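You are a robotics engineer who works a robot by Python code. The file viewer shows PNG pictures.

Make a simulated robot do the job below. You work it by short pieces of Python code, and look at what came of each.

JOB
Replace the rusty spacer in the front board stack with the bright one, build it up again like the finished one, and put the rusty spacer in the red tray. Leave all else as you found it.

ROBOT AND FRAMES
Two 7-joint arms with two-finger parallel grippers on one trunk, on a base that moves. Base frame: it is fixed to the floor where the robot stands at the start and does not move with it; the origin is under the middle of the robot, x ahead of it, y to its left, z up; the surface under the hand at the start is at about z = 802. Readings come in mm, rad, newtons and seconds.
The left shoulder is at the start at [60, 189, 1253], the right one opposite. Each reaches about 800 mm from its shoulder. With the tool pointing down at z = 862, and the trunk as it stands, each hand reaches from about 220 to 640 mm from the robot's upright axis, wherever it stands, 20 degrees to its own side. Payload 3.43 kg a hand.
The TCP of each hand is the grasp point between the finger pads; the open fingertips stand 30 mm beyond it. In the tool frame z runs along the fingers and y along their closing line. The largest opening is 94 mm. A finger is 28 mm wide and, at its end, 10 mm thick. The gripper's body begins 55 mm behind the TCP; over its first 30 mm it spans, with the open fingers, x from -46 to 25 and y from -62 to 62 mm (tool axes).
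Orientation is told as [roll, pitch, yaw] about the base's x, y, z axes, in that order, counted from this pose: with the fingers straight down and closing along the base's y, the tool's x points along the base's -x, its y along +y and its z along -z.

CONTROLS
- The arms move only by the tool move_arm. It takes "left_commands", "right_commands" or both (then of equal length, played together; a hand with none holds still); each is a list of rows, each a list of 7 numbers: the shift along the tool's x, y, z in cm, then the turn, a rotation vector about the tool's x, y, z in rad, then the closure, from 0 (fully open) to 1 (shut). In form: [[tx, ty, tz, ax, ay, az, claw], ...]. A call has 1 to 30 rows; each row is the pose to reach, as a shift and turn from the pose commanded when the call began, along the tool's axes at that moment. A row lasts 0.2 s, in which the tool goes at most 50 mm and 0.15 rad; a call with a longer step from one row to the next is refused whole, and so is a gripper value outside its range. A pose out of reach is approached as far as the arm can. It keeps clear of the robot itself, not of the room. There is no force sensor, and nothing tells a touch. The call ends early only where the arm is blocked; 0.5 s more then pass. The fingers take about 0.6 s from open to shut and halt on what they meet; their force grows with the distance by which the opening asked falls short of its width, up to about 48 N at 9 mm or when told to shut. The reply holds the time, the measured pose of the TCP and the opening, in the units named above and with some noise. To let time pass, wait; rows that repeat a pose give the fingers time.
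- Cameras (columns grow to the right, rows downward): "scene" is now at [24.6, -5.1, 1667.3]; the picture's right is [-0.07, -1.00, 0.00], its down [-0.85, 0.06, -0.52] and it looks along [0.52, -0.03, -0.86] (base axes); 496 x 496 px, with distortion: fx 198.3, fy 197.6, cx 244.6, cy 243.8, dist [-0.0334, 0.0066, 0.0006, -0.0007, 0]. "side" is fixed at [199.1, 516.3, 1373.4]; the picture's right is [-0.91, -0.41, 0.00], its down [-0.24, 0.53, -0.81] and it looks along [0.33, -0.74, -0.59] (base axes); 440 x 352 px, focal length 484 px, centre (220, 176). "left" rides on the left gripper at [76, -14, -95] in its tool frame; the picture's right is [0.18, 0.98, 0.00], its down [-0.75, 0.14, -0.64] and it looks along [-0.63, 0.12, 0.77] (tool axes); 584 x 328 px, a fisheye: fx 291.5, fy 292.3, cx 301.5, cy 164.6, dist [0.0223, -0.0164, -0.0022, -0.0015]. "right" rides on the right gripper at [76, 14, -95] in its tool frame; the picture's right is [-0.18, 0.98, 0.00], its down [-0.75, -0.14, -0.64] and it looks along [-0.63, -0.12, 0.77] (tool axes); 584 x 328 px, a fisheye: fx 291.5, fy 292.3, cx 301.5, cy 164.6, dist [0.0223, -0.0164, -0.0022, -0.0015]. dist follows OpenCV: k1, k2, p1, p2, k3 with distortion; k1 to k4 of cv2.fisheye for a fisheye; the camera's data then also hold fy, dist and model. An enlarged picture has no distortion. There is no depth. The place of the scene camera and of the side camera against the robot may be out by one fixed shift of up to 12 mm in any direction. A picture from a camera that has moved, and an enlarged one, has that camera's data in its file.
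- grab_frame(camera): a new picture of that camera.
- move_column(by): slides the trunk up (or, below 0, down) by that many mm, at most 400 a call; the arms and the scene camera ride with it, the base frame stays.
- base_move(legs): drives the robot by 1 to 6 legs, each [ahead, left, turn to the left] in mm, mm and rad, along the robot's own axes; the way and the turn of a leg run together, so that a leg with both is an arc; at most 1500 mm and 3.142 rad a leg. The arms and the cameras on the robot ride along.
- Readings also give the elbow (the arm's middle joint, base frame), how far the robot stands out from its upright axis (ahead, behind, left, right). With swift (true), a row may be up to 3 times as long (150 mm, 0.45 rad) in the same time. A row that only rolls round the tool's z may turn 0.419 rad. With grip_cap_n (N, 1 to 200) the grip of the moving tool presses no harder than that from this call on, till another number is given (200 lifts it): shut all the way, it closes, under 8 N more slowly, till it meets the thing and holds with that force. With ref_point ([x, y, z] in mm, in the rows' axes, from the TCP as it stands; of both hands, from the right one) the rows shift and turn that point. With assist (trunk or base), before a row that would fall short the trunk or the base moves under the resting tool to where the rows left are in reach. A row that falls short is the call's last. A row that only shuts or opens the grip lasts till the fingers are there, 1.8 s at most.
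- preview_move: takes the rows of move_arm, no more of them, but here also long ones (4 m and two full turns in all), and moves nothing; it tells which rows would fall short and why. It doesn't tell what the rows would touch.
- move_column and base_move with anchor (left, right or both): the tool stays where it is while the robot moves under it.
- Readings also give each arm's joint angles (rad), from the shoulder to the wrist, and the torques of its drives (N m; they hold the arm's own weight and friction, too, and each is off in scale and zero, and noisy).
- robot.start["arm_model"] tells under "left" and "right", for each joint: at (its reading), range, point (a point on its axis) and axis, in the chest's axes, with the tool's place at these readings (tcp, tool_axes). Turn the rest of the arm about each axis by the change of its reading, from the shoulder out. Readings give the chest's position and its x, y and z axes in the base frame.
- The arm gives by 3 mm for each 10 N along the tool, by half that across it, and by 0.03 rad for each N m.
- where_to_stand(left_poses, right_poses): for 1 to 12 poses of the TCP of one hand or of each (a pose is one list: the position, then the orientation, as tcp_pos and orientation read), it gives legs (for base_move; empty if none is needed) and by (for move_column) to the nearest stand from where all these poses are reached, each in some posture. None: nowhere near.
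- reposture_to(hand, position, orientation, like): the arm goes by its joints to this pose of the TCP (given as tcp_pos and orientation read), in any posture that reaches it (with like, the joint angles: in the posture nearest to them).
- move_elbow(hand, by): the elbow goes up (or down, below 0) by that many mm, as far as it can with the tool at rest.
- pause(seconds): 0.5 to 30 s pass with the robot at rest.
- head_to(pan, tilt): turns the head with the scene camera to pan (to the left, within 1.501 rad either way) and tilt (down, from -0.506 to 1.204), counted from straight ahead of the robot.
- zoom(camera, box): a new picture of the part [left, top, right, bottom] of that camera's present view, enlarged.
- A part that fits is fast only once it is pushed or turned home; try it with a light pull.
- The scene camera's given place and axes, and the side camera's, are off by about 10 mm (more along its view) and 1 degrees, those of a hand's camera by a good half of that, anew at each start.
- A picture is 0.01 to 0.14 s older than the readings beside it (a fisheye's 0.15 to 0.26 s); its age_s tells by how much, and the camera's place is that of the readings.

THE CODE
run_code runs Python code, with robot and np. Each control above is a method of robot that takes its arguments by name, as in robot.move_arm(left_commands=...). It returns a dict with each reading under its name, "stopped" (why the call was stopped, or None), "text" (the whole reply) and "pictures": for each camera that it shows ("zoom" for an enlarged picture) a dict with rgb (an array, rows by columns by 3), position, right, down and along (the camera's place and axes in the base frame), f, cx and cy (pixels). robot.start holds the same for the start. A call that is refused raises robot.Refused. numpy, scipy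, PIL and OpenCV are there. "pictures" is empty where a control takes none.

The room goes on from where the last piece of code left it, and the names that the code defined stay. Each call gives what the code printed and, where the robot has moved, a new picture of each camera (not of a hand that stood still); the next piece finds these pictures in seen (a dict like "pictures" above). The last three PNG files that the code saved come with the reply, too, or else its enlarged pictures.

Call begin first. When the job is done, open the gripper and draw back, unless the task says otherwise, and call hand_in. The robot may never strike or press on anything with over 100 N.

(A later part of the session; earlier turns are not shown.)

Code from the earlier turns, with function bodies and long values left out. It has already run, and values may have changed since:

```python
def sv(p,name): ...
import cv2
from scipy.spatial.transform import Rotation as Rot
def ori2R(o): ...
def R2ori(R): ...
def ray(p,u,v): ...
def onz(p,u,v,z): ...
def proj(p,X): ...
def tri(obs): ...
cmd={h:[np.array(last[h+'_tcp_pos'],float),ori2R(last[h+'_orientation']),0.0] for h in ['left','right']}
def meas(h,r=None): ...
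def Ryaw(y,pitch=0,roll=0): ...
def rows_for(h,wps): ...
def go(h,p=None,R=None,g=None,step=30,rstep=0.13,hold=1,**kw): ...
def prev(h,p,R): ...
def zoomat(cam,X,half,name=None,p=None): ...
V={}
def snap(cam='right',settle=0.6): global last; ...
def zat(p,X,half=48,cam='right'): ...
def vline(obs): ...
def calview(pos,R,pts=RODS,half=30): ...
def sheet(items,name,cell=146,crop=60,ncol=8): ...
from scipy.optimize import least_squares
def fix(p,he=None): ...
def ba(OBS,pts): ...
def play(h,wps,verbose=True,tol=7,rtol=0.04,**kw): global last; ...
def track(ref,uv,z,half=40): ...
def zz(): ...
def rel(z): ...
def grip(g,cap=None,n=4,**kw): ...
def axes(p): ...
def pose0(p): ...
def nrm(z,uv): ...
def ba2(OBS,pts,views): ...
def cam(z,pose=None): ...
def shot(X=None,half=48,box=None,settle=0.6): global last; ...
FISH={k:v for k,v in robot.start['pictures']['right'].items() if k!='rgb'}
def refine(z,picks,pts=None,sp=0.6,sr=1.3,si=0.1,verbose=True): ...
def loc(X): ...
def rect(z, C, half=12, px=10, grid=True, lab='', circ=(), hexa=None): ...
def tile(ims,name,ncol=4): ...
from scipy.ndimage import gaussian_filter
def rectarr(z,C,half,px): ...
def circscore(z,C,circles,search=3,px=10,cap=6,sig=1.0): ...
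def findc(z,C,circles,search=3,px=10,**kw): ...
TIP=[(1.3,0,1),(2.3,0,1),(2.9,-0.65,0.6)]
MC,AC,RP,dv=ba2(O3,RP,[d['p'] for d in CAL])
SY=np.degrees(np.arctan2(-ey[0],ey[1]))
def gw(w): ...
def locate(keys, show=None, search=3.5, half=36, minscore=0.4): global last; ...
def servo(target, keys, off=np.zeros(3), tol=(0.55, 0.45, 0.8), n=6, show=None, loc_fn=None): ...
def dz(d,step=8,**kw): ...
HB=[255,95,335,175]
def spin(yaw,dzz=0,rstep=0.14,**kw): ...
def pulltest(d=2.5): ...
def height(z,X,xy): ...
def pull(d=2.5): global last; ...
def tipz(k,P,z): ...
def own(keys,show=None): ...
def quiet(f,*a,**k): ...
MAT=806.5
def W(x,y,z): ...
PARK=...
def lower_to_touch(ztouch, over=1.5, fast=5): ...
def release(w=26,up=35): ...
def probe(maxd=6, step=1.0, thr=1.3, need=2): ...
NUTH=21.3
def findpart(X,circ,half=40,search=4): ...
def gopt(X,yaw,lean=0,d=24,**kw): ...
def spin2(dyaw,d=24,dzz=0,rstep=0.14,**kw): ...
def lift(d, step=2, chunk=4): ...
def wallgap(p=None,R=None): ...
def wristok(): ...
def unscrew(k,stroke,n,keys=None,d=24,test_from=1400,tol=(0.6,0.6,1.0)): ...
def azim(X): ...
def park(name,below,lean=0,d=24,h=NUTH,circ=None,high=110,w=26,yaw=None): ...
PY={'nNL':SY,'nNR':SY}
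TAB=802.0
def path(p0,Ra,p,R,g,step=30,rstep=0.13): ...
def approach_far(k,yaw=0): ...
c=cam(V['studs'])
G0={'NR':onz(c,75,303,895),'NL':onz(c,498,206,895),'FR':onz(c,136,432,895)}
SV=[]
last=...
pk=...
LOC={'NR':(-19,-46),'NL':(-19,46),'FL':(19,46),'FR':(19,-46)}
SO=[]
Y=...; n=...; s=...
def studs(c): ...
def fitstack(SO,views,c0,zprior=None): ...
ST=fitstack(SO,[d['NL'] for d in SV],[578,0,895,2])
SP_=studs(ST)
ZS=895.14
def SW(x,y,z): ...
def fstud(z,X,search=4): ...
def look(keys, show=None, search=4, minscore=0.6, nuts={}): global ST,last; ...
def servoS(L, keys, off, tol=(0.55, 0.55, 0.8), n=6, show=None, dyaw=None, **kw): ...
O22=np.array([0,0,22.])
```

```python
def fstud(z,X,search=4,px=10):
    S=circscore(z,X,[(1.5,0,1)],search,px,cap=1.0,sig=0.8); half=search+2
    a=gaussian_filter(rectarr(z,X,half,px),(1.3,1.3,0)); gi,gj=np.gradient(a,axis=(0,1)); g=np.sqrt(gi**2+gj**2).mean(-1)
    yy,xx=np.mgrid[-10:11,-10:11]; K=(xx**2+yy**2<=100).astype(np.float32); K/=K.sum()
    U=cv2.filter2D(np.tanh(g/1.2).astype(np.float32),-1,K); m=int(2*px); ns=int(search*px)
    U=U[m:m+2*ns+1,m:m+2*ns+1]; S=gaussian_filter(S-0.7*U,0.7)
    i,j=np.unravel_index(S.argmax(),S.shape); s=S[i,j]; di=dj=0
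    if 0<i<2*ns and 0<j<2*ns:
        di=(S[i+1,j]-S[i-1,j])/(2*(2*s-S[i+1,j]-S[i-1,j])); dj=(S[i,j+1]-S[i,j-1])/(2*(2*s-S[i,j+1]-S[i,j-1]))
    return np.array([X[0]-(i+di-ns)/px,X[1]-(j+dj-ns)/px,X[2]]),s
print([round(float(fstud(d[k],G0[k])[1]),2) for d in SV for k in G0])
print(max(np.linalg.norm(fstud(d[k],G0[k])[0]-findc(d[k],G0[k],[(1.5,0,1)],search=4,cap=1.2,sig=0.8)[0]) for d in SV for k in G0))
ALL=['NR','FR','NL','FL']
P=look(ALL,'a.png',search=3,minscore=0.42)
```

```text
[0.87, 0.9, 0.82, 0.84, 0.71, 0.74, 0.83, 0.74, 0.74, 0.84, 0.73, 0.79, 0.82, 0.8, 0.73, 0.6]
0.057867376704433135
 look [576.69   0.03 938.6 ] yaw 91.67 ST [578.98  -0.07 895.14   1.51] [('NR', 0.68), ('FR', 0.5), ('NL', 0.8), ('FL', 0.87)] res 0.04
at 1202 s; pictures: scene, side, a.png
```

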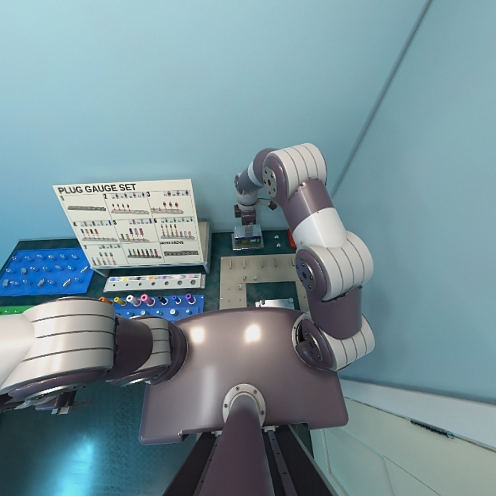

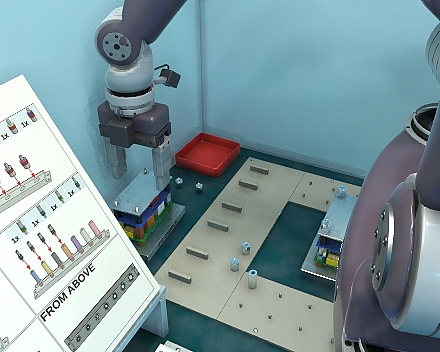

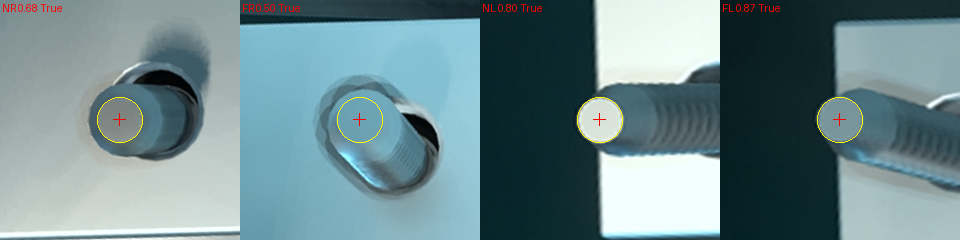

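```python
KW=dict(search=3,minscore=0.42)
P,e=servoS((0,0,914),ALL,O22,tol=(0.9,1,2),dyaw=90,**KW)
dz(-30,step=6)
P,e=servoS((0,0,884),['NR','FR'],O22,tol=(0.5,0.8,0.9),show='a.png',dyaw=90,**KW)
grip(1.0,cap=20,n=7); P=look(['NR','FR'],**KW); Pg=P; STg=ST.copy()
z=shot(box=[190,20,400,230]); sv(z,'b.png'); z['pose']=P; V['plate_grip']=z
sv(zoomat('side',[580,0,900],50),'c.png')
```

```text
look [576.8    0.   938.57] yaw 91.67 ST [579.09  -0.11 895.14   1.5 ] [('NR', 0.69), ('FR', 0.5), ('NL', 0.79), ('FL', 0.87)] res 0.06
 look [578.22   0.03 935.79] yaw 91.69 ST [578.91  -0.02 895.14   1.53] [('NR', 0.59), ('FR', 0.51), ('NL', 0.78), ('FL', 0.87)] res 0.04
servo err [0.7  0.02 0.21] yaw -0.17 after 1
right at [577.8  -0.8 905.4] ypr [91.67  0.17  0.  ] err [-0.02 -0.77  0.97] rerr [-3.   -0.08  2.04] w 68.2
 look [578.61  -0.15 906.09] yaw 91.69 ST [578.77  -0.47 895.14   1.59] [('NR', 0.48), ('FR', 0.57)] res 0.01
servo err [ 0.17 -0.24 -0.09] yaw -0.10 after 0
right at [577.8   0.1 907.1] ypr [91.62  0.17  0.17] err [-0.02  0.13  2.67] rerr [-3.08  2.92  1.04] w 55.0
 look [578.4    0.17 906.75] yaw 91.64 ST [578.95  -0.24 895.14   1.54] [('NR', 0.49), ('FR', 0.6)] res 0.00
at 1210 s; pictures: scene, right, side, a.png, b.png, c.png
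```

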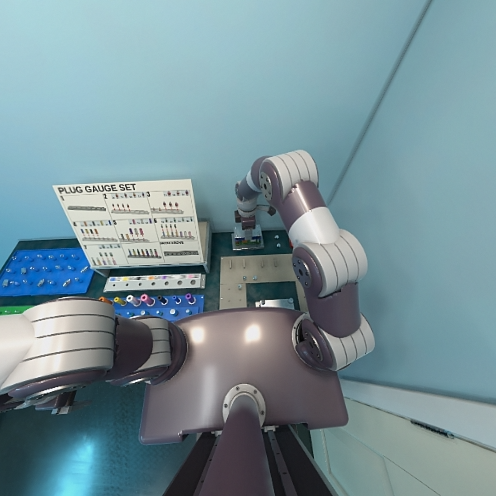

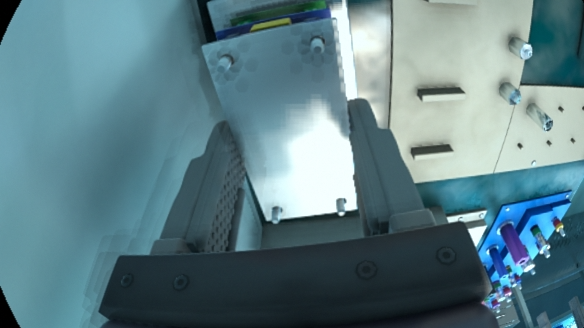

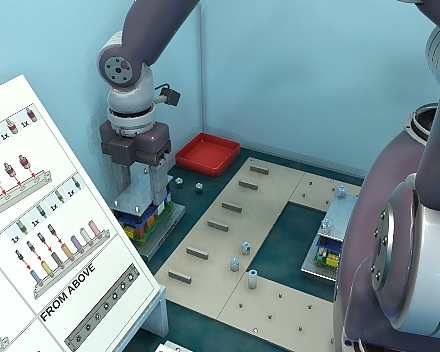

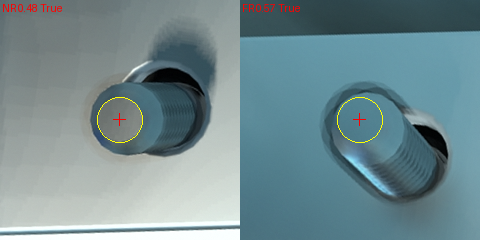

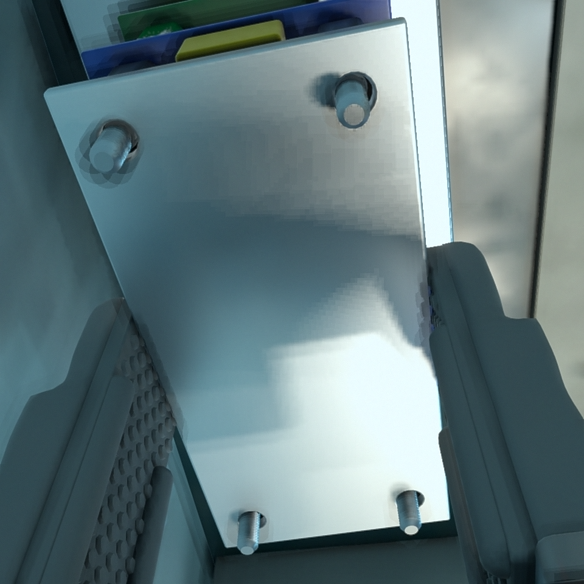

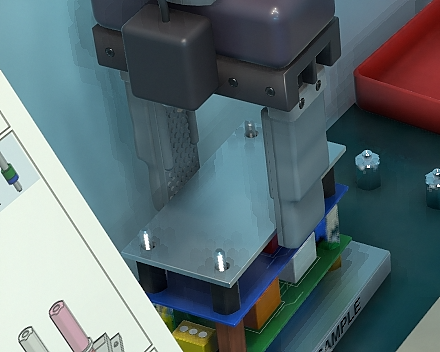

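```python
lift(16,step=1.5,chunk=4)
z=shot(box=[190,20,400,230]); sv(z,'a.png'); V['plate_up']=z
print(last['right_gripper_width'],last['right_tcp_pos'])
sv(zoomat('side',[580,0,900],50),'c.png')
```

```text
55.0 [577.7, -0.5, 920.8]
at 1214 s; pictures: scene, right, side, a.png, c.png
```

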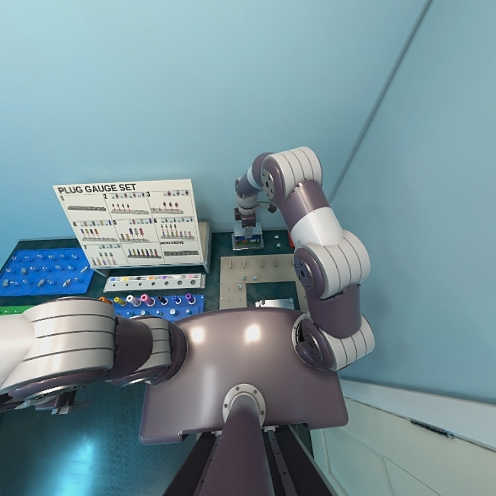

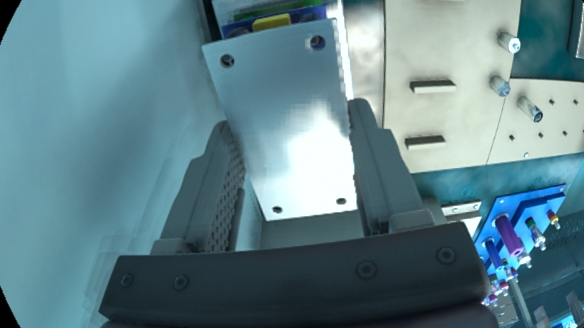

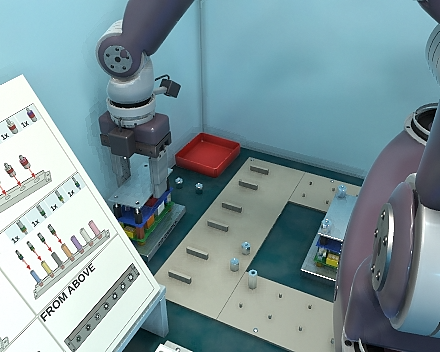

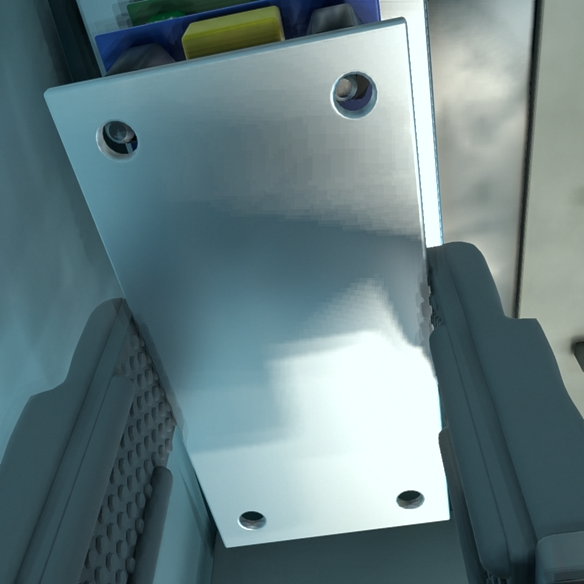

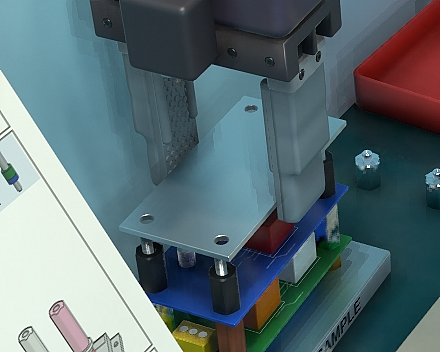

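```python
go('right',cmd['right'][0]+[-6,0,20],step=8)
RAIL={'plate':W(-108.5,49.7,816.5),'blue':W(-108.5,-80.5,816.5)}
def holes_inhand(top=21.4,show=None,r=3.2,guess=(0,0),search=3):
    # board holes in the tool frame; tool +x points to the stack's right end
    global last
    last=robot.pause(seconds=0.5); H={};ims=[];obs=[]
    for k,(a,b) in LOC.items():
        t=np.array([-b+guess[0],-a+guess[1],top]); p,R=meas('right'); z=shot(p+R@t,36,settle=0); p,R=pose0(z); z['pose']=(p,R)
        X,s=findc(z,p+R@t,[(r,0,1)],search=search); H[k]=R.T@(X-p); obs.append((k,nrm(z,proj(cam(z),X)[0]),s))
        ims.append(rect(z,X,half=8,px=15,circ=(r,),lab=f'{k} {s:.2f}'))
    if show: tile(ims,show)
    def pts(x):
        Rb=Rot.from_rotvec(x[3:]/1000).as_matrix(); return {k:x[:3]+Rb@np.array([-b,-a,0.]) for k,(a,b) in LOC.items()}
    def res(x):
        Q=pts(x); r_=[]
        for k,n,s in obs:
            c=AC.T@(Q[k]-MC); r_+=list((c[:2]/c[2]-n)*c[2]/0.08)
        return np.r_[r_,(x[2]-top)/1.5,x[3:5]/30]
    s=least_squares(res,np.r_[0,0,top,0,0,0.]); print(' in hand',s.x,'res',(np.abs(s.fun[:8]).max()*.08).round(2),[round(float(o[2]),2) for o in obs])
    return s.x,pts(s.x)
print(cmd['right'][1])
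xh,Q=holes_inhand(show='a.png')
X=RAIL['plate']; gopt(X+[0,0,105],SY+90,0,22); gopt(X+[0,0,22],SY+90,0,22,step=15); print(last['right_joint angles'])
sv(zoomat('side',X,50),'c.png')
```

```text
right at [571.9  -1.5 941.9] ypr [91.73  0.23  0.  ] err [ 0.08 -1.47  1.47] rerr [-4.   -0.11  3.04] w 55.0
[[ 0.03 -1.    0.  ]
 [-1.   -0.03  0.  ]
 [ 0.    0.   -1.  ]]
 in hand [ 0.55  0.03 20.28 -3.42 -0.49 -2.41] res 0.07 [0.91, 0.98, 0.95, 0.74]
right at [469.3  52.9 943.3] ypr [88.24  0.17  0.23] err [ 0.41  1.46 -0.2 ] rerr [-2.87  4.1   3.26] w 55.0
right at [468.4  50.5 861. ] ypr [88.24  0.17  0.23] err [-0.49 -0.94  0.5 ] rerr [-2.87  4.1   3.26] w 55.0
[-0.532, 0.583, 0.522, 1.681, -0.002, 0.361, -1.007]
at 1221 s; pictures: scene, right, side, a.png, c.png
```

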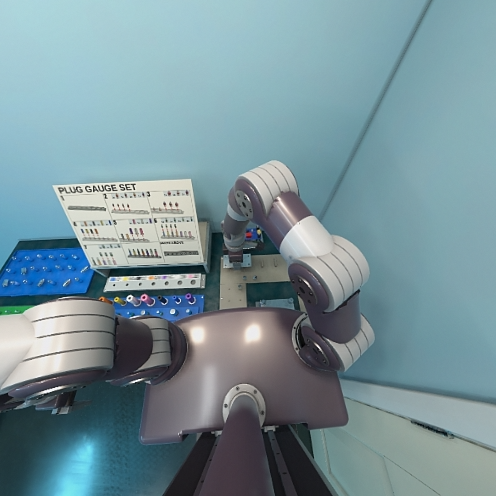

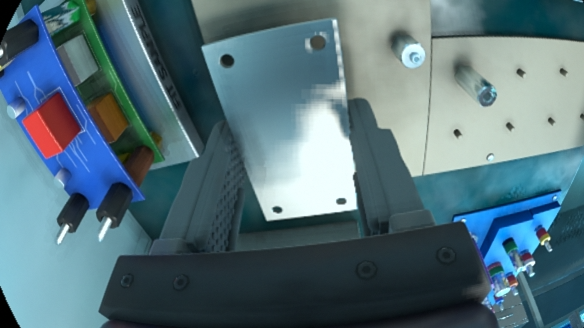

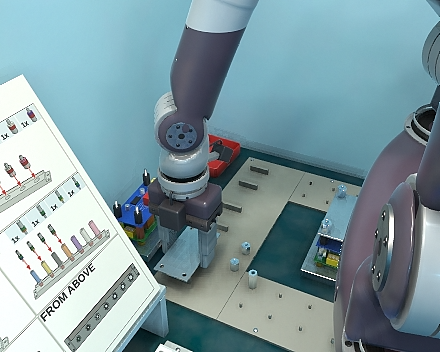

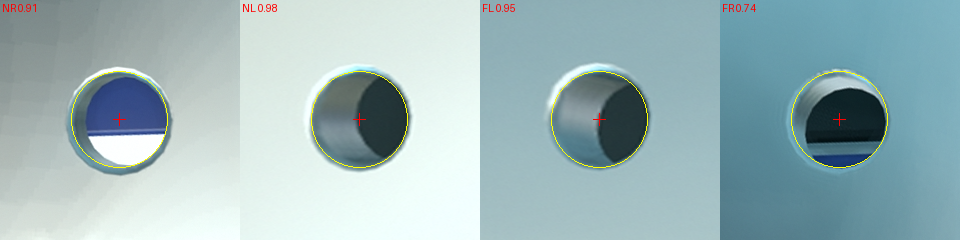

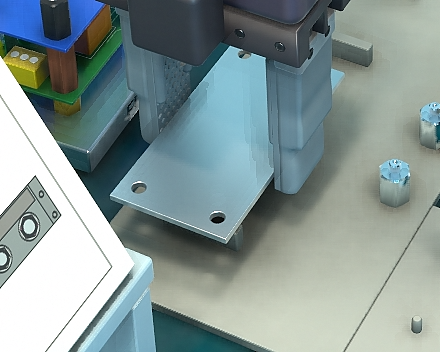

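```python
gopt(RAIL['plate']+[0,0,5],SY+90,0,22,step=5); assert probe(9); dz(2,step=1.5,verbose=False)
PP={'plate':pose0(shot(box=HB))}
release(68,up=45)
z=shot(RAIL['plate'],100); sv(z,'a.png')
gopt([500,20,950],SY+45,0,22); gopt([540,0,945],ST[3],0,22,g=0)
P=look(ALL,**KW); z=shot(SW(0,0,875),85); z['pose']=P; sv(z,'b.png'); V['blue0']=z
gopt([555,-40,945],ST[3]+60,0,22)
P=look(ALL,**KW); z=shot(SW(0,0,875),85); z['pose']=P; sv(z,'c.png'); V['blue1']=z
```

```text
right at [468.4  50.6 843.4] ypr [88.24  0.17  0.23] err [-0.49 -0.84 -0.1 ] rerr [-2.87  4.1   3.26] w 55.0
 probe True [(843.5, 843.4, -14.37), (842.5, 843.3, -14.45), (841.5, 843.2, -14.14)]
right at [498.6  21.3 973.2] ypr [43.32  0.06 -0.06] err [-1.4  1.3  1.2] rerr [-1.41  0.04  4.66] w 68.3
right at [542.1  -1.1 968.7] ypr [ 1.32  0.34 -0.23] err [ 2.1 -1.1  1.7] rerr [-4.15  5.9  -3.89] w 93.8
 look [541.49  -1.11 968.39] yaw 1.52 ST [578.93  -0.59 895.14   1.55] [('NR', 0.85), ('FR', 0.64), ('NL', 0.78), ('FL', 0.45)] res 0.04
right at [555.  -38.6 968.7] ypr [61.54 -0.17 -0.11] err [0.  1.4 1.7] rerr [ 1.68 -3.19 -0.27] w 93.8
 look [555.97 -38.82 968.98] yaw 61.40 ST [578.77  -0.14 895.14   1.52] [('NR', 0.77), ('FR', 0.73), ('NL', 0.91), ('FL', 0.88)] res 0.03
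at 1238 s; pictures: scene, right, side, a.png, b.png, c.png
```

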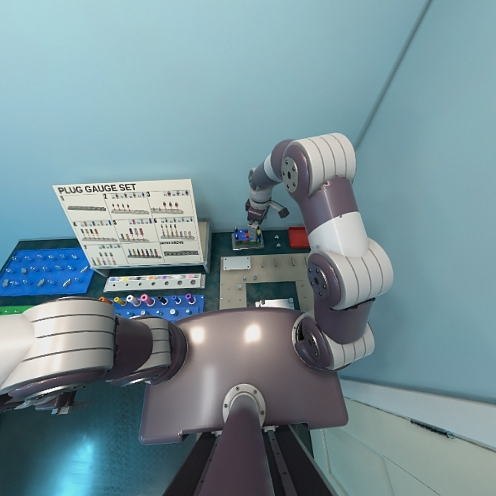

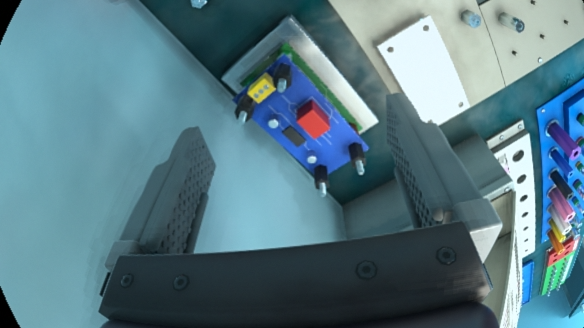

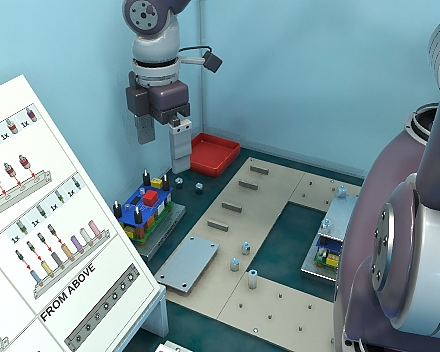

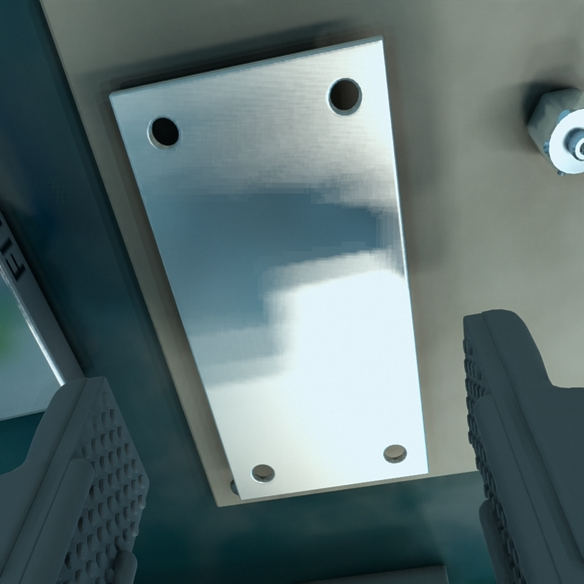

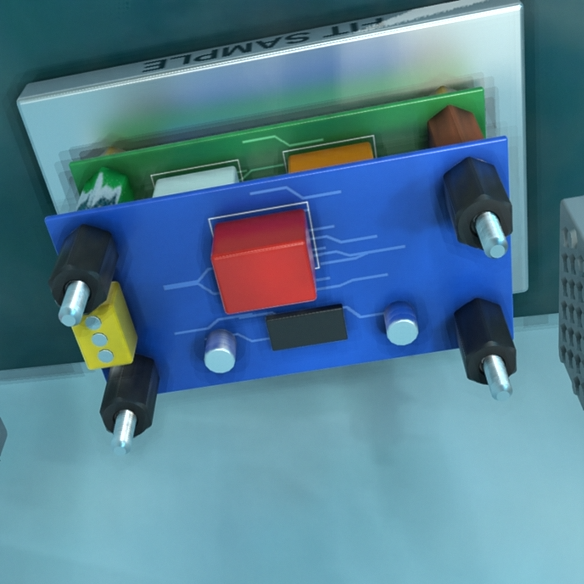

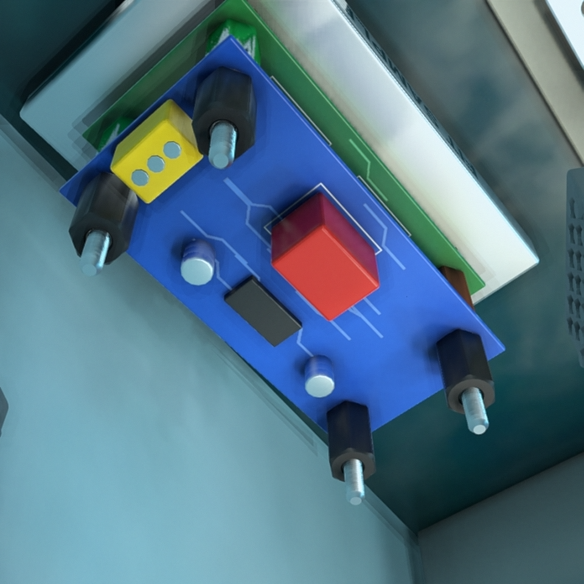

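```python
def SL(X): return Rot.from_euler('z',ST[3],degrees=True).as_matrix().T@(np.array(X)-[ST[0],ST[1],0])
c0,c1=cam(V['blue0']),cam(V['blue1'])
for n,a,b in [('yellow mid',(99,340),(156,164)),('yel far left',(133,364),(148,203)),('yel far right',(88,369),(113,166)),('red nr',(213,255),(327,221)),('red fl',(316,299),(329,320)),('cap',(219,359),(198,271)),('cap2',(402,330),(320,384))]:
    X,e=tri([(c0,*a),(c1,*b)]); print(n,SL(X),e)
def probe(maxd=6,step=1.0,need=3,dtq=1.6):
    # step down until the height stalls and the shoulder is relieved
    z0=last['right_tcp_pos'][2]; tq=[last['right_joint torques'][1]]; log=[(round(float(cmd['right'][0][2]),1),z0,tq[0])]; zs=[z0]; ok=False
    for i in range(int(np.ceil(maxd/step))):
        dz(-step,step=2,verbose=False,hold=2); z1=last['right_tcp_pos'][2]; tq.append(last['right_joint torques'][1]); zs.append(z1)
        log.append((round(float(cmd['right'][0][2]),1),z1,tq[-1]))
        if len(zs)>=3 and np.ptp(zs[-3:])<0.35 and tq[-1]-np.min(tq)>dtq: ok=True; break
        if tq[-1]-np.min(tq)>4.5: ok=True; break
    print(' probe',ok,log); return ok
ims=[]
for v,(pos,y) in enumerate([(None,None),([545,0,945],0)]):
    if pos: gopt(pos,ST[3]+y,0,22,verbose=False)
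    P=look(ALL,**KW)
    for k in ['NL','NR','FL','FR']:
        X=SW(*LOC[k],882); z=shot(X,36,settle=0); z['pose']=P; ims.append(rect(z,X,lab=f'{v}{k}',circ=(3.2,6.5),hexa=(13,ST[3])))
tile(ims,'a.png')
```

```text
yellow mid [ -0.73 -48.42 875.6 ] [0.06, 0.06]
yel far left [  8.09 -42.6  874.61] [0.33, 0.33]
yel far right [  7.17 -53.99 875.18] [0.3, 0.3]
red nr [-21.11 -14.99 879.66] [0.53, 0.53]
red fl [ -5.08   6.02 879.54] [0.1, 0.1]
cap [ 12.83 -21.48 871.89] [0.08, 0.08]
cap2 [ 12.88  25.21 871.25] [0.04, 0.04]
 look [555.98 -38.67 969.03] yaw 61.39 ST [578.76   0.03 895.14   1.52] [('NR', 0.74), ('FR', 0.76), ('NL', 0.89), ('FL', 0.88)] res 0.04
 look [544.7    0.07 968.21] yaw 1.41 ST [577.86  -0.29 895.14   1.54] [('NR', 0.83), ('FR', 0.7), ('NL', 0.8), ('FL', 0.47)] res 0.03
at 1241 s; pictures: scene, right, side, a.png
```

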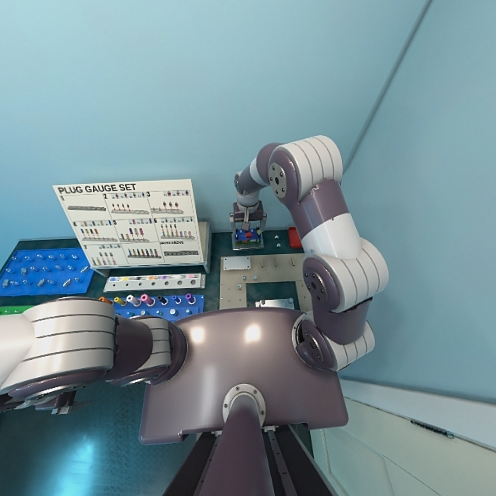

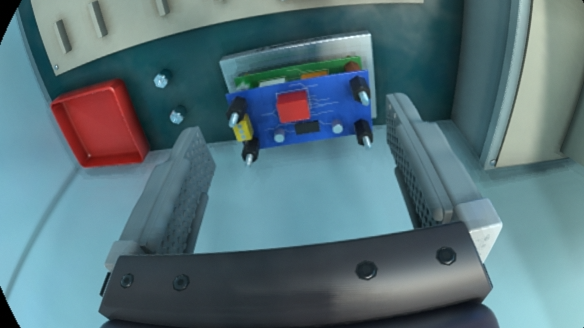

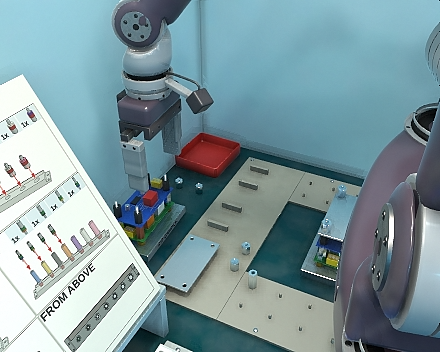

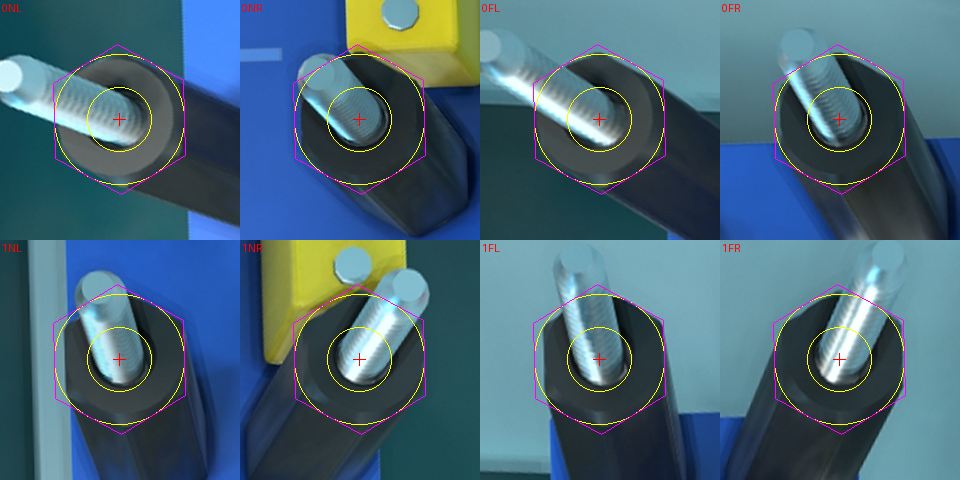

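```python
def visible(X,m=3):
    p,R=meas('right'); t=R.T@(X-p); w=last['right_gripper_width']
    q=MC+np.linspace(0.05,0.97,200)[:,None]*(t-MC)
    fin=(abs(q[:,0])<14+m)&(abs(q[:,1])>w/2-m)&(abs(q[:,1])<w/2+15+m)&(q[:,2]>-56)&(q[:,2]<30+m)
    body=(abs(q[:,0])<25+m/2)&(abs(q[:,1])<52)&(q[:,2]>-100)&(q[:,2]<-55+m/2)
    c=AC.T@(t-MC); u,v=cv2.fisheye.projectPoints(c.reshape(1,1,3),np.zeros(3),np.zeros(3),np.array([[291.5,0,301.5],[0,292.3,164.6],[0,0,1]]),np.array(FISH['dist'],float))[0].ravel()
    return not fin.any() and not body.any() and 14<u<570 and 10<v<314
_look=look
def look(keys=None,show=None,search=3,minscore=0.42,nuts={},skip=()):
    S_=studs(ST); ks=[k for k in (keys or ALL) if k not in skip and visible(np.r_[S_[k][:2],nuts.get(k,ZS)])]
    return _look(ks,show,search,minscore,nuts)
def goref(X,yaw,lean,off,**kw):
    R=Ryaw(yaw,-lean); return go('right',np.array(X,float)-R@off,R,**kw)
O30=np.array([0,0,30.])
HELD={}
def pick_spacer(k,lean,offx,tipz,foot,w=21,cap=15):
    a,b=LOC[k]
    grip(gw(w),n=3,verbose=False)
    goref(SW(a+offx,b,925),ST[3],lean,O30,verbose=False); goref(SW(a+offx,b,901),ST[3],lean,O30,step=10,verbose=False)
    P,e=quiet(servoS,(a+offx,b,900),None,O30,tol=(0.9,0.7,1.5),dyaw=0,n=4); print(e)
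    dz(-(900-max(tipz+4,883)),step=5,verbose=False)
    P,e=quiet(servoS,(a+offx,b,max(tipz+4,883)),None,O30,tol=(0.9,0.7,1.2),n=4); print(e)
    dz(-(max(tipz+4,883)-tipz)+0.5,step=3,verbose=False)
    P,e=servoS((a+offx,b,tipz),None,O30,tol=(0.7,0.45,0.8),show='a.png')
    grip(1.0,cap=cap,n=7); P=look()
    ft=P[1].T@(SW(a,b,foot)-P[0]); print('foot in hand',ft); ft[1]=0
    HELD.update(foot=ft,lean=lean,k=k); return ft
gopt(SW(-19,46,945),ST[3],0,22,verbose=False)
pick_spacer('NL',0,0,869,861.4)
sv(shot(box=HB),'b.png'); print(pull())
sv(zoomat('side',SW(-19,46,880),35),'c.png')
```

```text
[ 0.62 -0.46 -0.29]
[ 0.22  0.21 -0.  ]
 look [558.26  44.89 897.98] yaw 1.55 ST [579.25  -0.22 895.14   1.55] [('NR', 0.78), ('FR', 0.68), ('NL', 0.72)] res 0.03
 look [558.28  45.44 899.52] yaw 1.57 ST [579.07  -0.46 895.14   1.57] [('NR', 0.76), ('FR', 0.64), ('NL', 0.72)] res 0.01
servo err [ 0.48 -0.38 -0.52] yaw 0.00 after 1
right at [559.1  45.1 900.3] ypr [ 1.49 -0.06 -0.29] err [ 0.57 -0.23  0.69] rerr [-4.97 -1.13 -0.87] w 11.5
 look [558.44  45.41 899.84] yaw 1.55 ST [578.96  -0.38 895.14   1.51] [('NR', 0.78), ('FR', 0.69)] res 0.02
foot in hand [-0.3  -0.13 38.44]
  pull 900.3 902.5 [-0.08  0.11  0.14] free? True
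True
at 1265 s; pictures: scene, right, side, a.png, b.png, c.png
```

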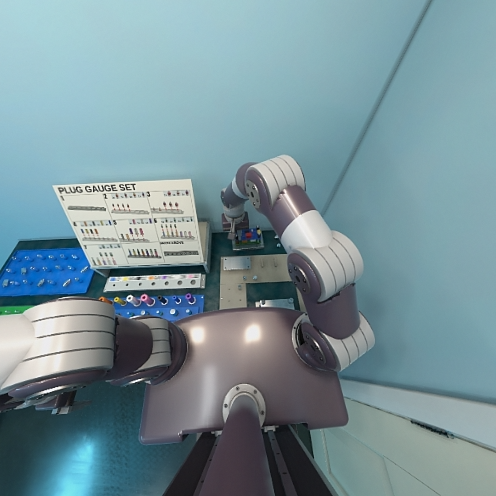

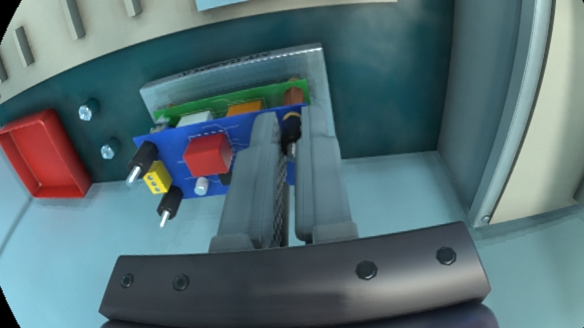

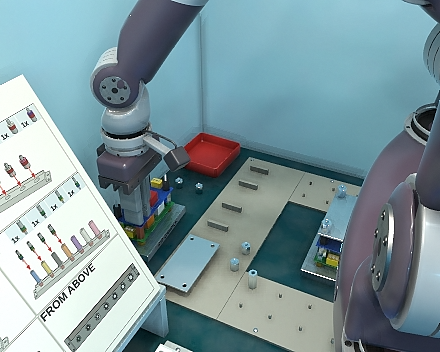

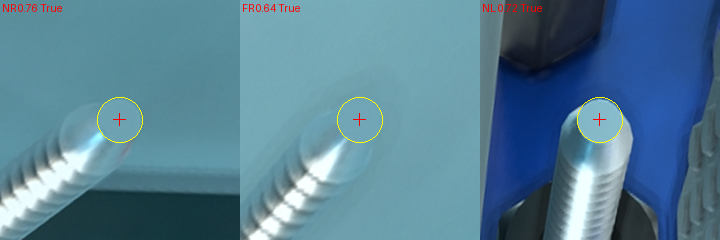

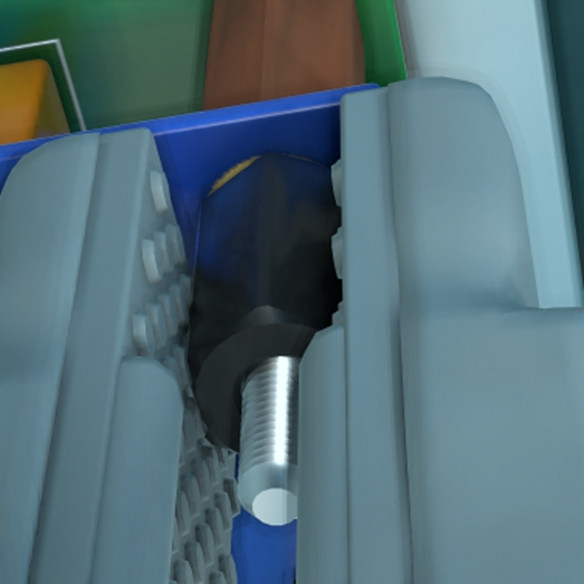

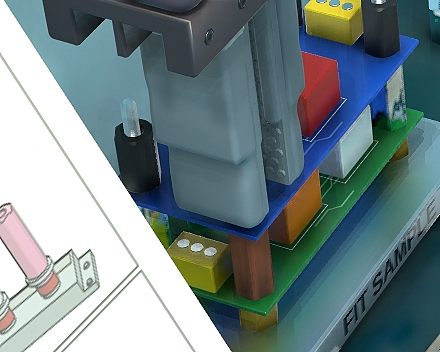

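```python
def guided(k,ztarget,chunk=8,step=2,off=None,gain=0.7,maxlag=3.5):
    # move the held part's foot along stud k to height ztarget, keeping it centred
    off=HELD['foot'] if off is None else off; a,b=LOC[k] if isinstance(k,str) else k; log=[]
    for it in range(20):
        P=quiet(look); F=P[0]+P[1]@off; e=SW(a,b,ztarget)-F; log.append(tuple(np.round(SL(F)-[a,b,0],1).tolist()))
        if abs(e[2])<1.0: break
        d=np.clip(e[2],-chunk,chunk); lat=np.where(np.abs(e[:2])>0.3,np.clip(e[:2]*gain,-1,1),0)
        go('right',cmd['right'][0]+[lat[0],lat[1],d],step=step,verbose=False,hold=1)
        lag=abs(cmd['right'][0][2]-last['right_tcp_pos'][2])
        if lag>maxlag: print(log); dz(-np.sign(d)*(lag-1),step=2,verbose=False); raise RuntimeError(f'stuck, lag {lag}')
    print(' guided',log,'ST',ST)
SPH=20.6; STOP=[(5.5,0,1),(3.25,0,1)]
def park2(name,h,circ,w=24,via=None):
    X=PARK[name]; lean=HELD['lean']; off=HELD['foot']; yaw=azim(X) if lean else SY; PY[name]=yaw
    goref(X+[0,0,105],yaw,lean,off,verbose=False); goref(X+[0,0,18],yaw,lean,off,step=20,verbose=False)
    goref(X+[0,0,3],yaw,lean,off,step=5,verbose=False); print(last['right_joint angles'])
    assert probe(11); z=shot(box=HB,settle=0.3); p,R=pose0(z); F=p+R@off; print('foot at',F)
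    dz(2,step=1.5,verbose=False); release(w)
    Y,s,z=findpart(np.array([F[0],F[1],X[2]+h]),circ,search=3); print(name,Y,s); PARK[name][:2]=Y[:2]
    return rect(z,Y,half=12,px=10,circ=[c[0] for c in circ],lab=name)
PARK.update(sNL=W(-175,-60,MAT),sNR=W(-175,-100,MAT),sFL=W(-160,-200,MAT),sFR=W(-160,-235,MAT))
guided('NL',901); dz(15,step=8,verbose=False)
im=park2('sNL',SPH,STOP); im.save('a.png')
gopt(PARK['sNL']+[0,0,125],SY,0,30)
```

```text
guided [(-0.2, -0.1, 864.2), (0.1, -0.5, 871.3), (0.4, -0.8, 879.5), (0.2, 0.1, 888.9), (0.4, 0.1, 896.3), (0.9, -0.3, 901.2)] ST [578.59  -0.46 895.14   1.45]
[-0.318, 0.374, 0.759, 1.962, -0.049, 0.051, 0.396]
 probe True [(847.9, 848.2, -10.74), (846.9, 847.0, -10.69), (845.9, 846.8, -10.86), (844.9, 844.7, -10.24), (843.9, 843.6, -10.77), (842.9, 841.7, -10.4), (841.9, 841.7, -10.13), (840.9, 841.7, -8.7)]
Traceback (most recent call last):
  File "code80", line 24, in <module>
    im=park2('sNL',SPH,STOP); im.save('a.png')
  File "code80", line 18, in park2
    assert probe(11); z=shot(box=HB,settle=0.3); p,R=pose0(z); F=p+R@off; print('foot at',F)
                        ~~~~^^^^^^^^^^^^^^^^^^^
  File "code30", line 8, in shot
    if settle: last=robot.pause(seconds=settle)
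                    ~~~~~~~~~~~^^^^^^^^^^^^^^^^
Refused: 0.3 is not a number from 0.5 to 30
at 1286 s; pictures: scene, right, side, 1681_zoom.png, 1684_zoom.png, 1685_zoom.png
```

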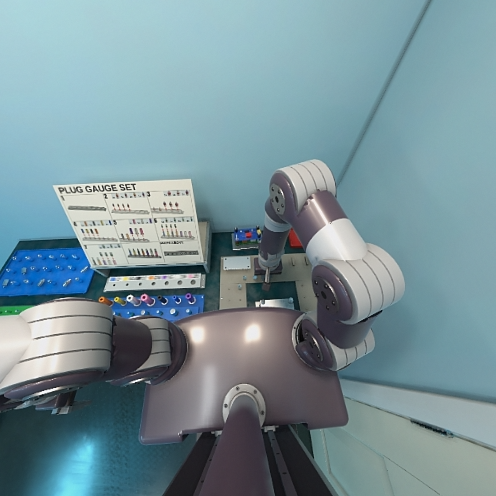

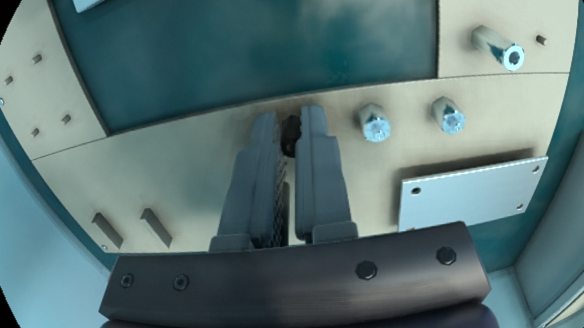

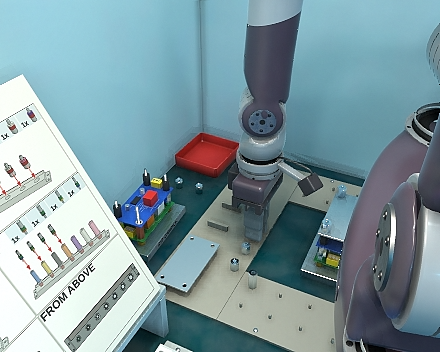

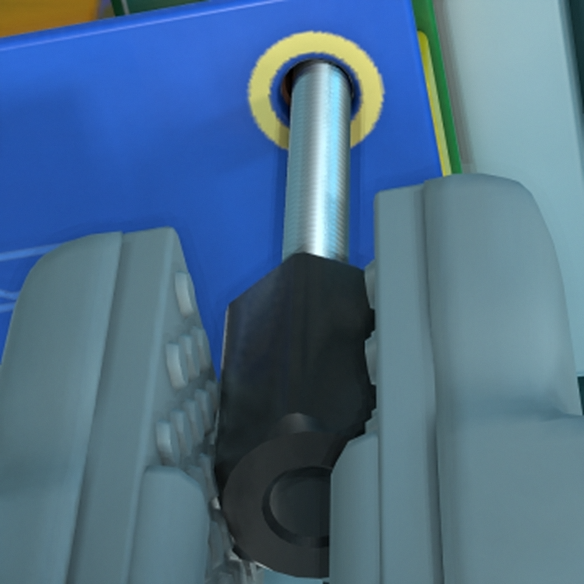

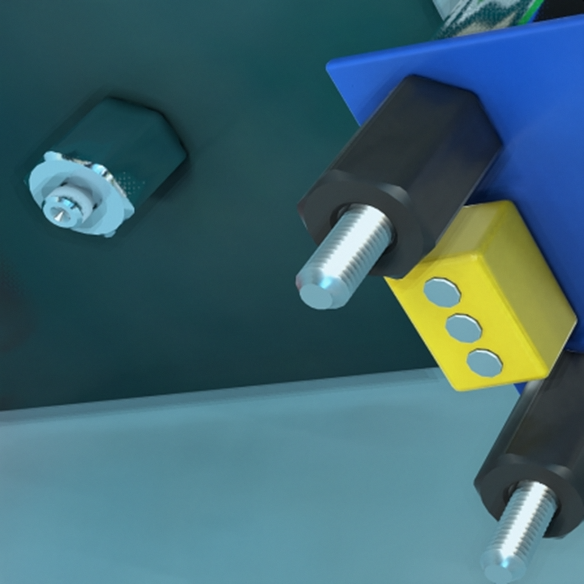

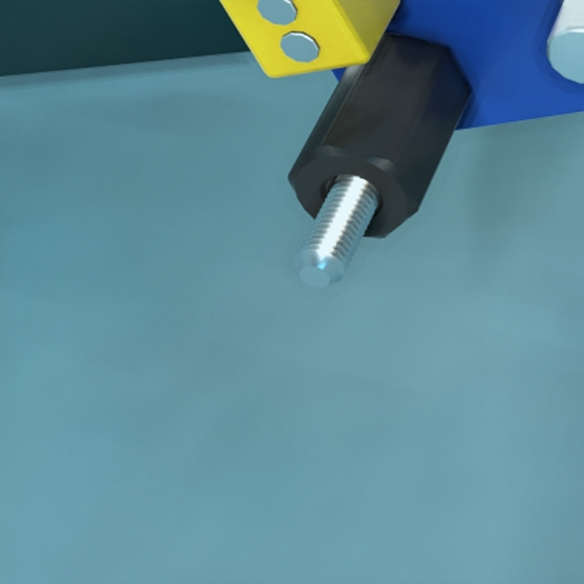

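```python
MAT=804.3
for n in PARK:
    if PARK[n][2]>803: PARK[n][2]=MAT
def finish_park(name,h,circ,w=24):
    X=PARK[name]; z=shot(box=HB,settle=0.5); p,R=pose0(z); F=p+R@HELD['foot']; print('foot at',F)
    dz(2,step=1.5,verbose=False); release(w)
    Y,s,z=findpart(np.array([F[0],F[1],X[2]+h]),circ,search=3); print(name,Y,s); PARK[name][:2]=Y[:2]
    return rect(z,Y,half=12,px=10,circ=[c[0] for c in circ],lab=name)
def park2(name,h,circ,w=24):
    X=PARK[name]; lean=HELD['lean']; off=HELD['foot']; yaw=azim(X) if lean else SY; PY[name]=yaw
    goref(X+[0,0,110],yaw,lean,off,verbose=False); goref(X+[0,0,18],yaw,lean,off,step=20,verbose=False)
    goref(X+[0,0,3.5],yaw,lean,off,step=5,verbose=False); print(last['right_joint angles'])
    assert probe(11); return finish_park(name,h,circ,w)
im=finish_park('sNL',SPH,STOP); im.save('b.png')
gopt(PARK['sNL']+[0,0,125],SY,0,30,verbose=False)
gopt(SW(-26,-46,930),ST[3],0,30,verbose=False)
pick_spacer('NR',0,-7.5,871,861.4,w=20)
sv(shot(box=HB),'c.png'); print(pull())
```

```text
foot at [397.95 -57.01 803.51]
sNL [398.16 -58.58 824.9 ] 0.2512832227801658
[-0.22  0.34  0.36]
[-0.81  0.05  0.01]
 look [553.34 -46.56 902.07] yaw 1.72 ST [578.49  -0.28 895.14   1.52] [('NR', 0.8), ('NL', 0.75)] res 0.00
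 look [553.93 -47.99 900.5 ] yaw 1.69 ST [578.69  -0.58 895.14   1.51] [('NR', 0.78), ('NL', 0.74)] res 0.01
 look [553.99 -48.07 900.47] yaw 1.69 ST [578.74  -0.66 895.14   1.49] [('NR', 0.78), ('NL', 0.74)] res 0.01
 look [552.86 -47.01 901.96] yaw 1.70 ST [578.1   -0.52 895.14   1.56] [('NR', 0.79), ('NL', 0.72)] res 0.00
 look [552.44 -47.   901.94] yaw 1.70 ST [577.65  -0.52 895.14   1.54] [('NR', 0.78), ('NL', 0.73)] res 0.01
 look [552.96 -46.78 900.34] yaw 1.73 ST [578.05  -0.03 895.14   1.54] [('NR', 0.79), ('NL', 0.73)] res 0.02
servo err [-0.1   0.01  0.66] yaw 0.00 after 5
right at [551.8 -45.3 899.3] ypr [ 1.72  0.11 -0.17] err [-0.85  0.84 -0.21] rerr [-3.06  1.91 -1.39] w 11.4
 look [552.97 -46.11 899.57] yaw 1.68 ST [577.79  -0.3  895.14   1.69] [('NL', 0.72)] res 0.00
foot in hand [-7.21 -0.86 38.16]
  pull 899.3 902.0 [-0.08 -0.57 -0.49] free? True
True
at 1318 s; pictures: scene, right, side, b.png, a.png, c.png
```

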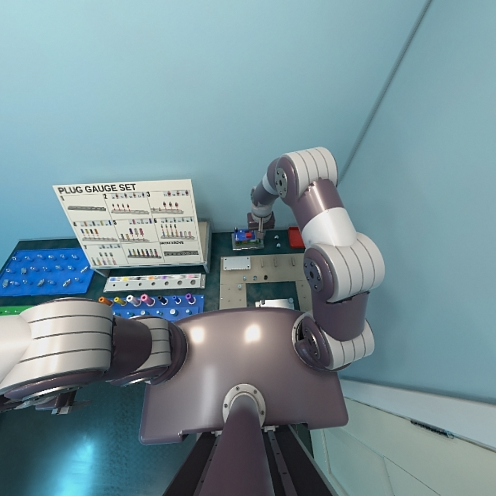

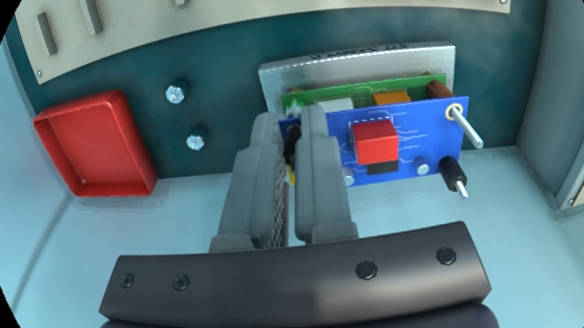

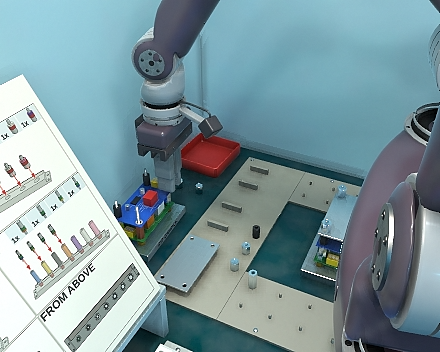

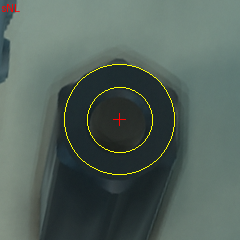

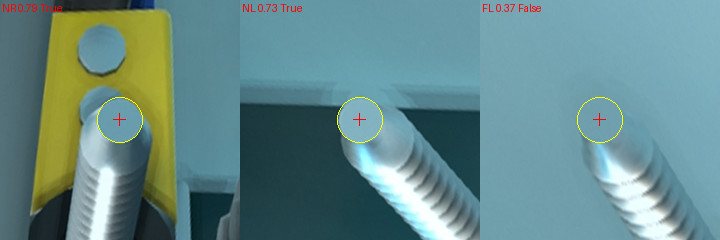

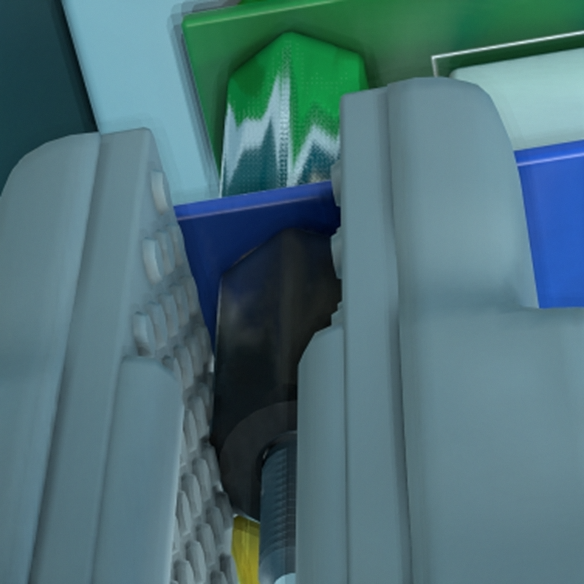

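```python
def _look(keys,show=None,search=3,minscore=0.42,nuts={}):
    global last,ST
    last=robot.pause(seconds=0.6); obs=[];ims=[]; S_=studs(ST)
    for k in keys:
        X0=S_[k].copy(); X0[2]=nuts.get(k,ZS)
        z=shot(X0,36,settle=0)
        X,s=findc(z,X0,TIP,search=search) if k in nuts else fstud(z,X0,search)
        ok=s>(0.42 if k in nuts else minscore)
        if show: ims.append(rect(z,X,half=8,px=15,circ=(2.3 if k in nuts else 1.5,),lab=f'{k} {s:.2f} {ok}'))
        if ok: obs.append((k,nrm(z,proj(cam(z),X)[0]),s,X0[2]))
    if show: tile(ims,show)
    assert obs,'nothing seen'
    p0,R0_=pose0(z)
    while True:
        def res(x):
            d=x[:6]; S_=studs(ST+[x[6],x[7],0,x[8]]); R=Rot.from_rotvec(d[3:]/1000).as_matrix()@R0_; r=[]
            for k,n,s,zz_ in obs:
                c=AC.T@(R.T@(np.r_[S_[k][:2],zz_]-p0-d[:3])-MC); r+=list((c[:2]/c[2]-n)*c[2]/(0.08 if k not in nuts else 0.2))
            return np.r_[r,d[:3]/0.6,d[3:]/1.3,x[6:8]/0.7,x[8]/(0.7 if len(obs)>1 else 0.1)]
        s=least_squares(res,np.zeros(9)); x=s.x; rmax=np.abs(s.fun[:2*len(obs)]).max()*.08
        if rmax<0.3 or len(obs)==1: break
        print('drop',rmax,[(o[0],o[2]) for o in obs]); obs.remove(min(obs,key=lambda o:o[2]))
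    ST=ST+[x[6],x[7],0,x[8]]
    pose=(p0+x[:3],Rot.from_rotvec(x[3:6]/1000).as_matrix()@R0_)
    print(' look',pose[0],'yaw %.2f'%np.degrees(R2ori(pose[1])[2]),'ST',ST,[(o[0],round(float(o[2]),2)) for o in obs],'res %.2f'%rmax)
    return pose
ST[3]=1.54
guided('NR',901); dz(15,step=8,verbose=False)
im=park2('sNR',SPH,STOP); im.save('b.png')
gopt(PARK['sNR']+[0,0,125],SY,0,30,verbose=False)
gopt([550,30,935],ST[3],0,30,verbose=False); P=look()
R=Ryaw(ST[3],-15); print('gaps',[wallgap(SW(25,b,877)-R@O30,R) for b in (46,-46)])
gopt(SW(10,46,930),ST[3],15,30,verbose=False); print(last['right_joint angles'])
```

```text
guided [(-0.2, 0.4, 863.9), (-0.3, 0.3, 872.9), (-0.4, 0.2, 879.5), (-0.5, -0.1, 888.4), (-0.7, 0.6, 895.4), (0.6, 0.3, 901.9)] ST [578.32  -0.78 895.14   1.73]
[-0.169, 0.23, 0.909, 1.946, 0.012, 0.056, 0.19]
 probe True [(846.0, 846.7, -9.81), (845.0, 846.9, -9.36), (844.0, 845.3, -9.35), (843.0, 843.7, -9.82), (842.0, 842.9, -8.43), (841.0, 842.9, -8.31), (840.0, 842.9, -8.06)]
foot at [397.   -96.45 804.93]
sNR [397.97 -97.32 824.9 ] 0.24475579111115378
 look [549.7   29.03 965.46] yaw 1.83 ST [578.64  -0.56 895.14   1.73] [('NR', 0.85)] res 0.00
gaps [np.float64(12.4), np.float64(6.5)]
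[-0.45, 0.408, 0.539, 1.459, -0.218, 0.508, 0.597]
at 1350 s; pictures: scene, right, side, b.png
```

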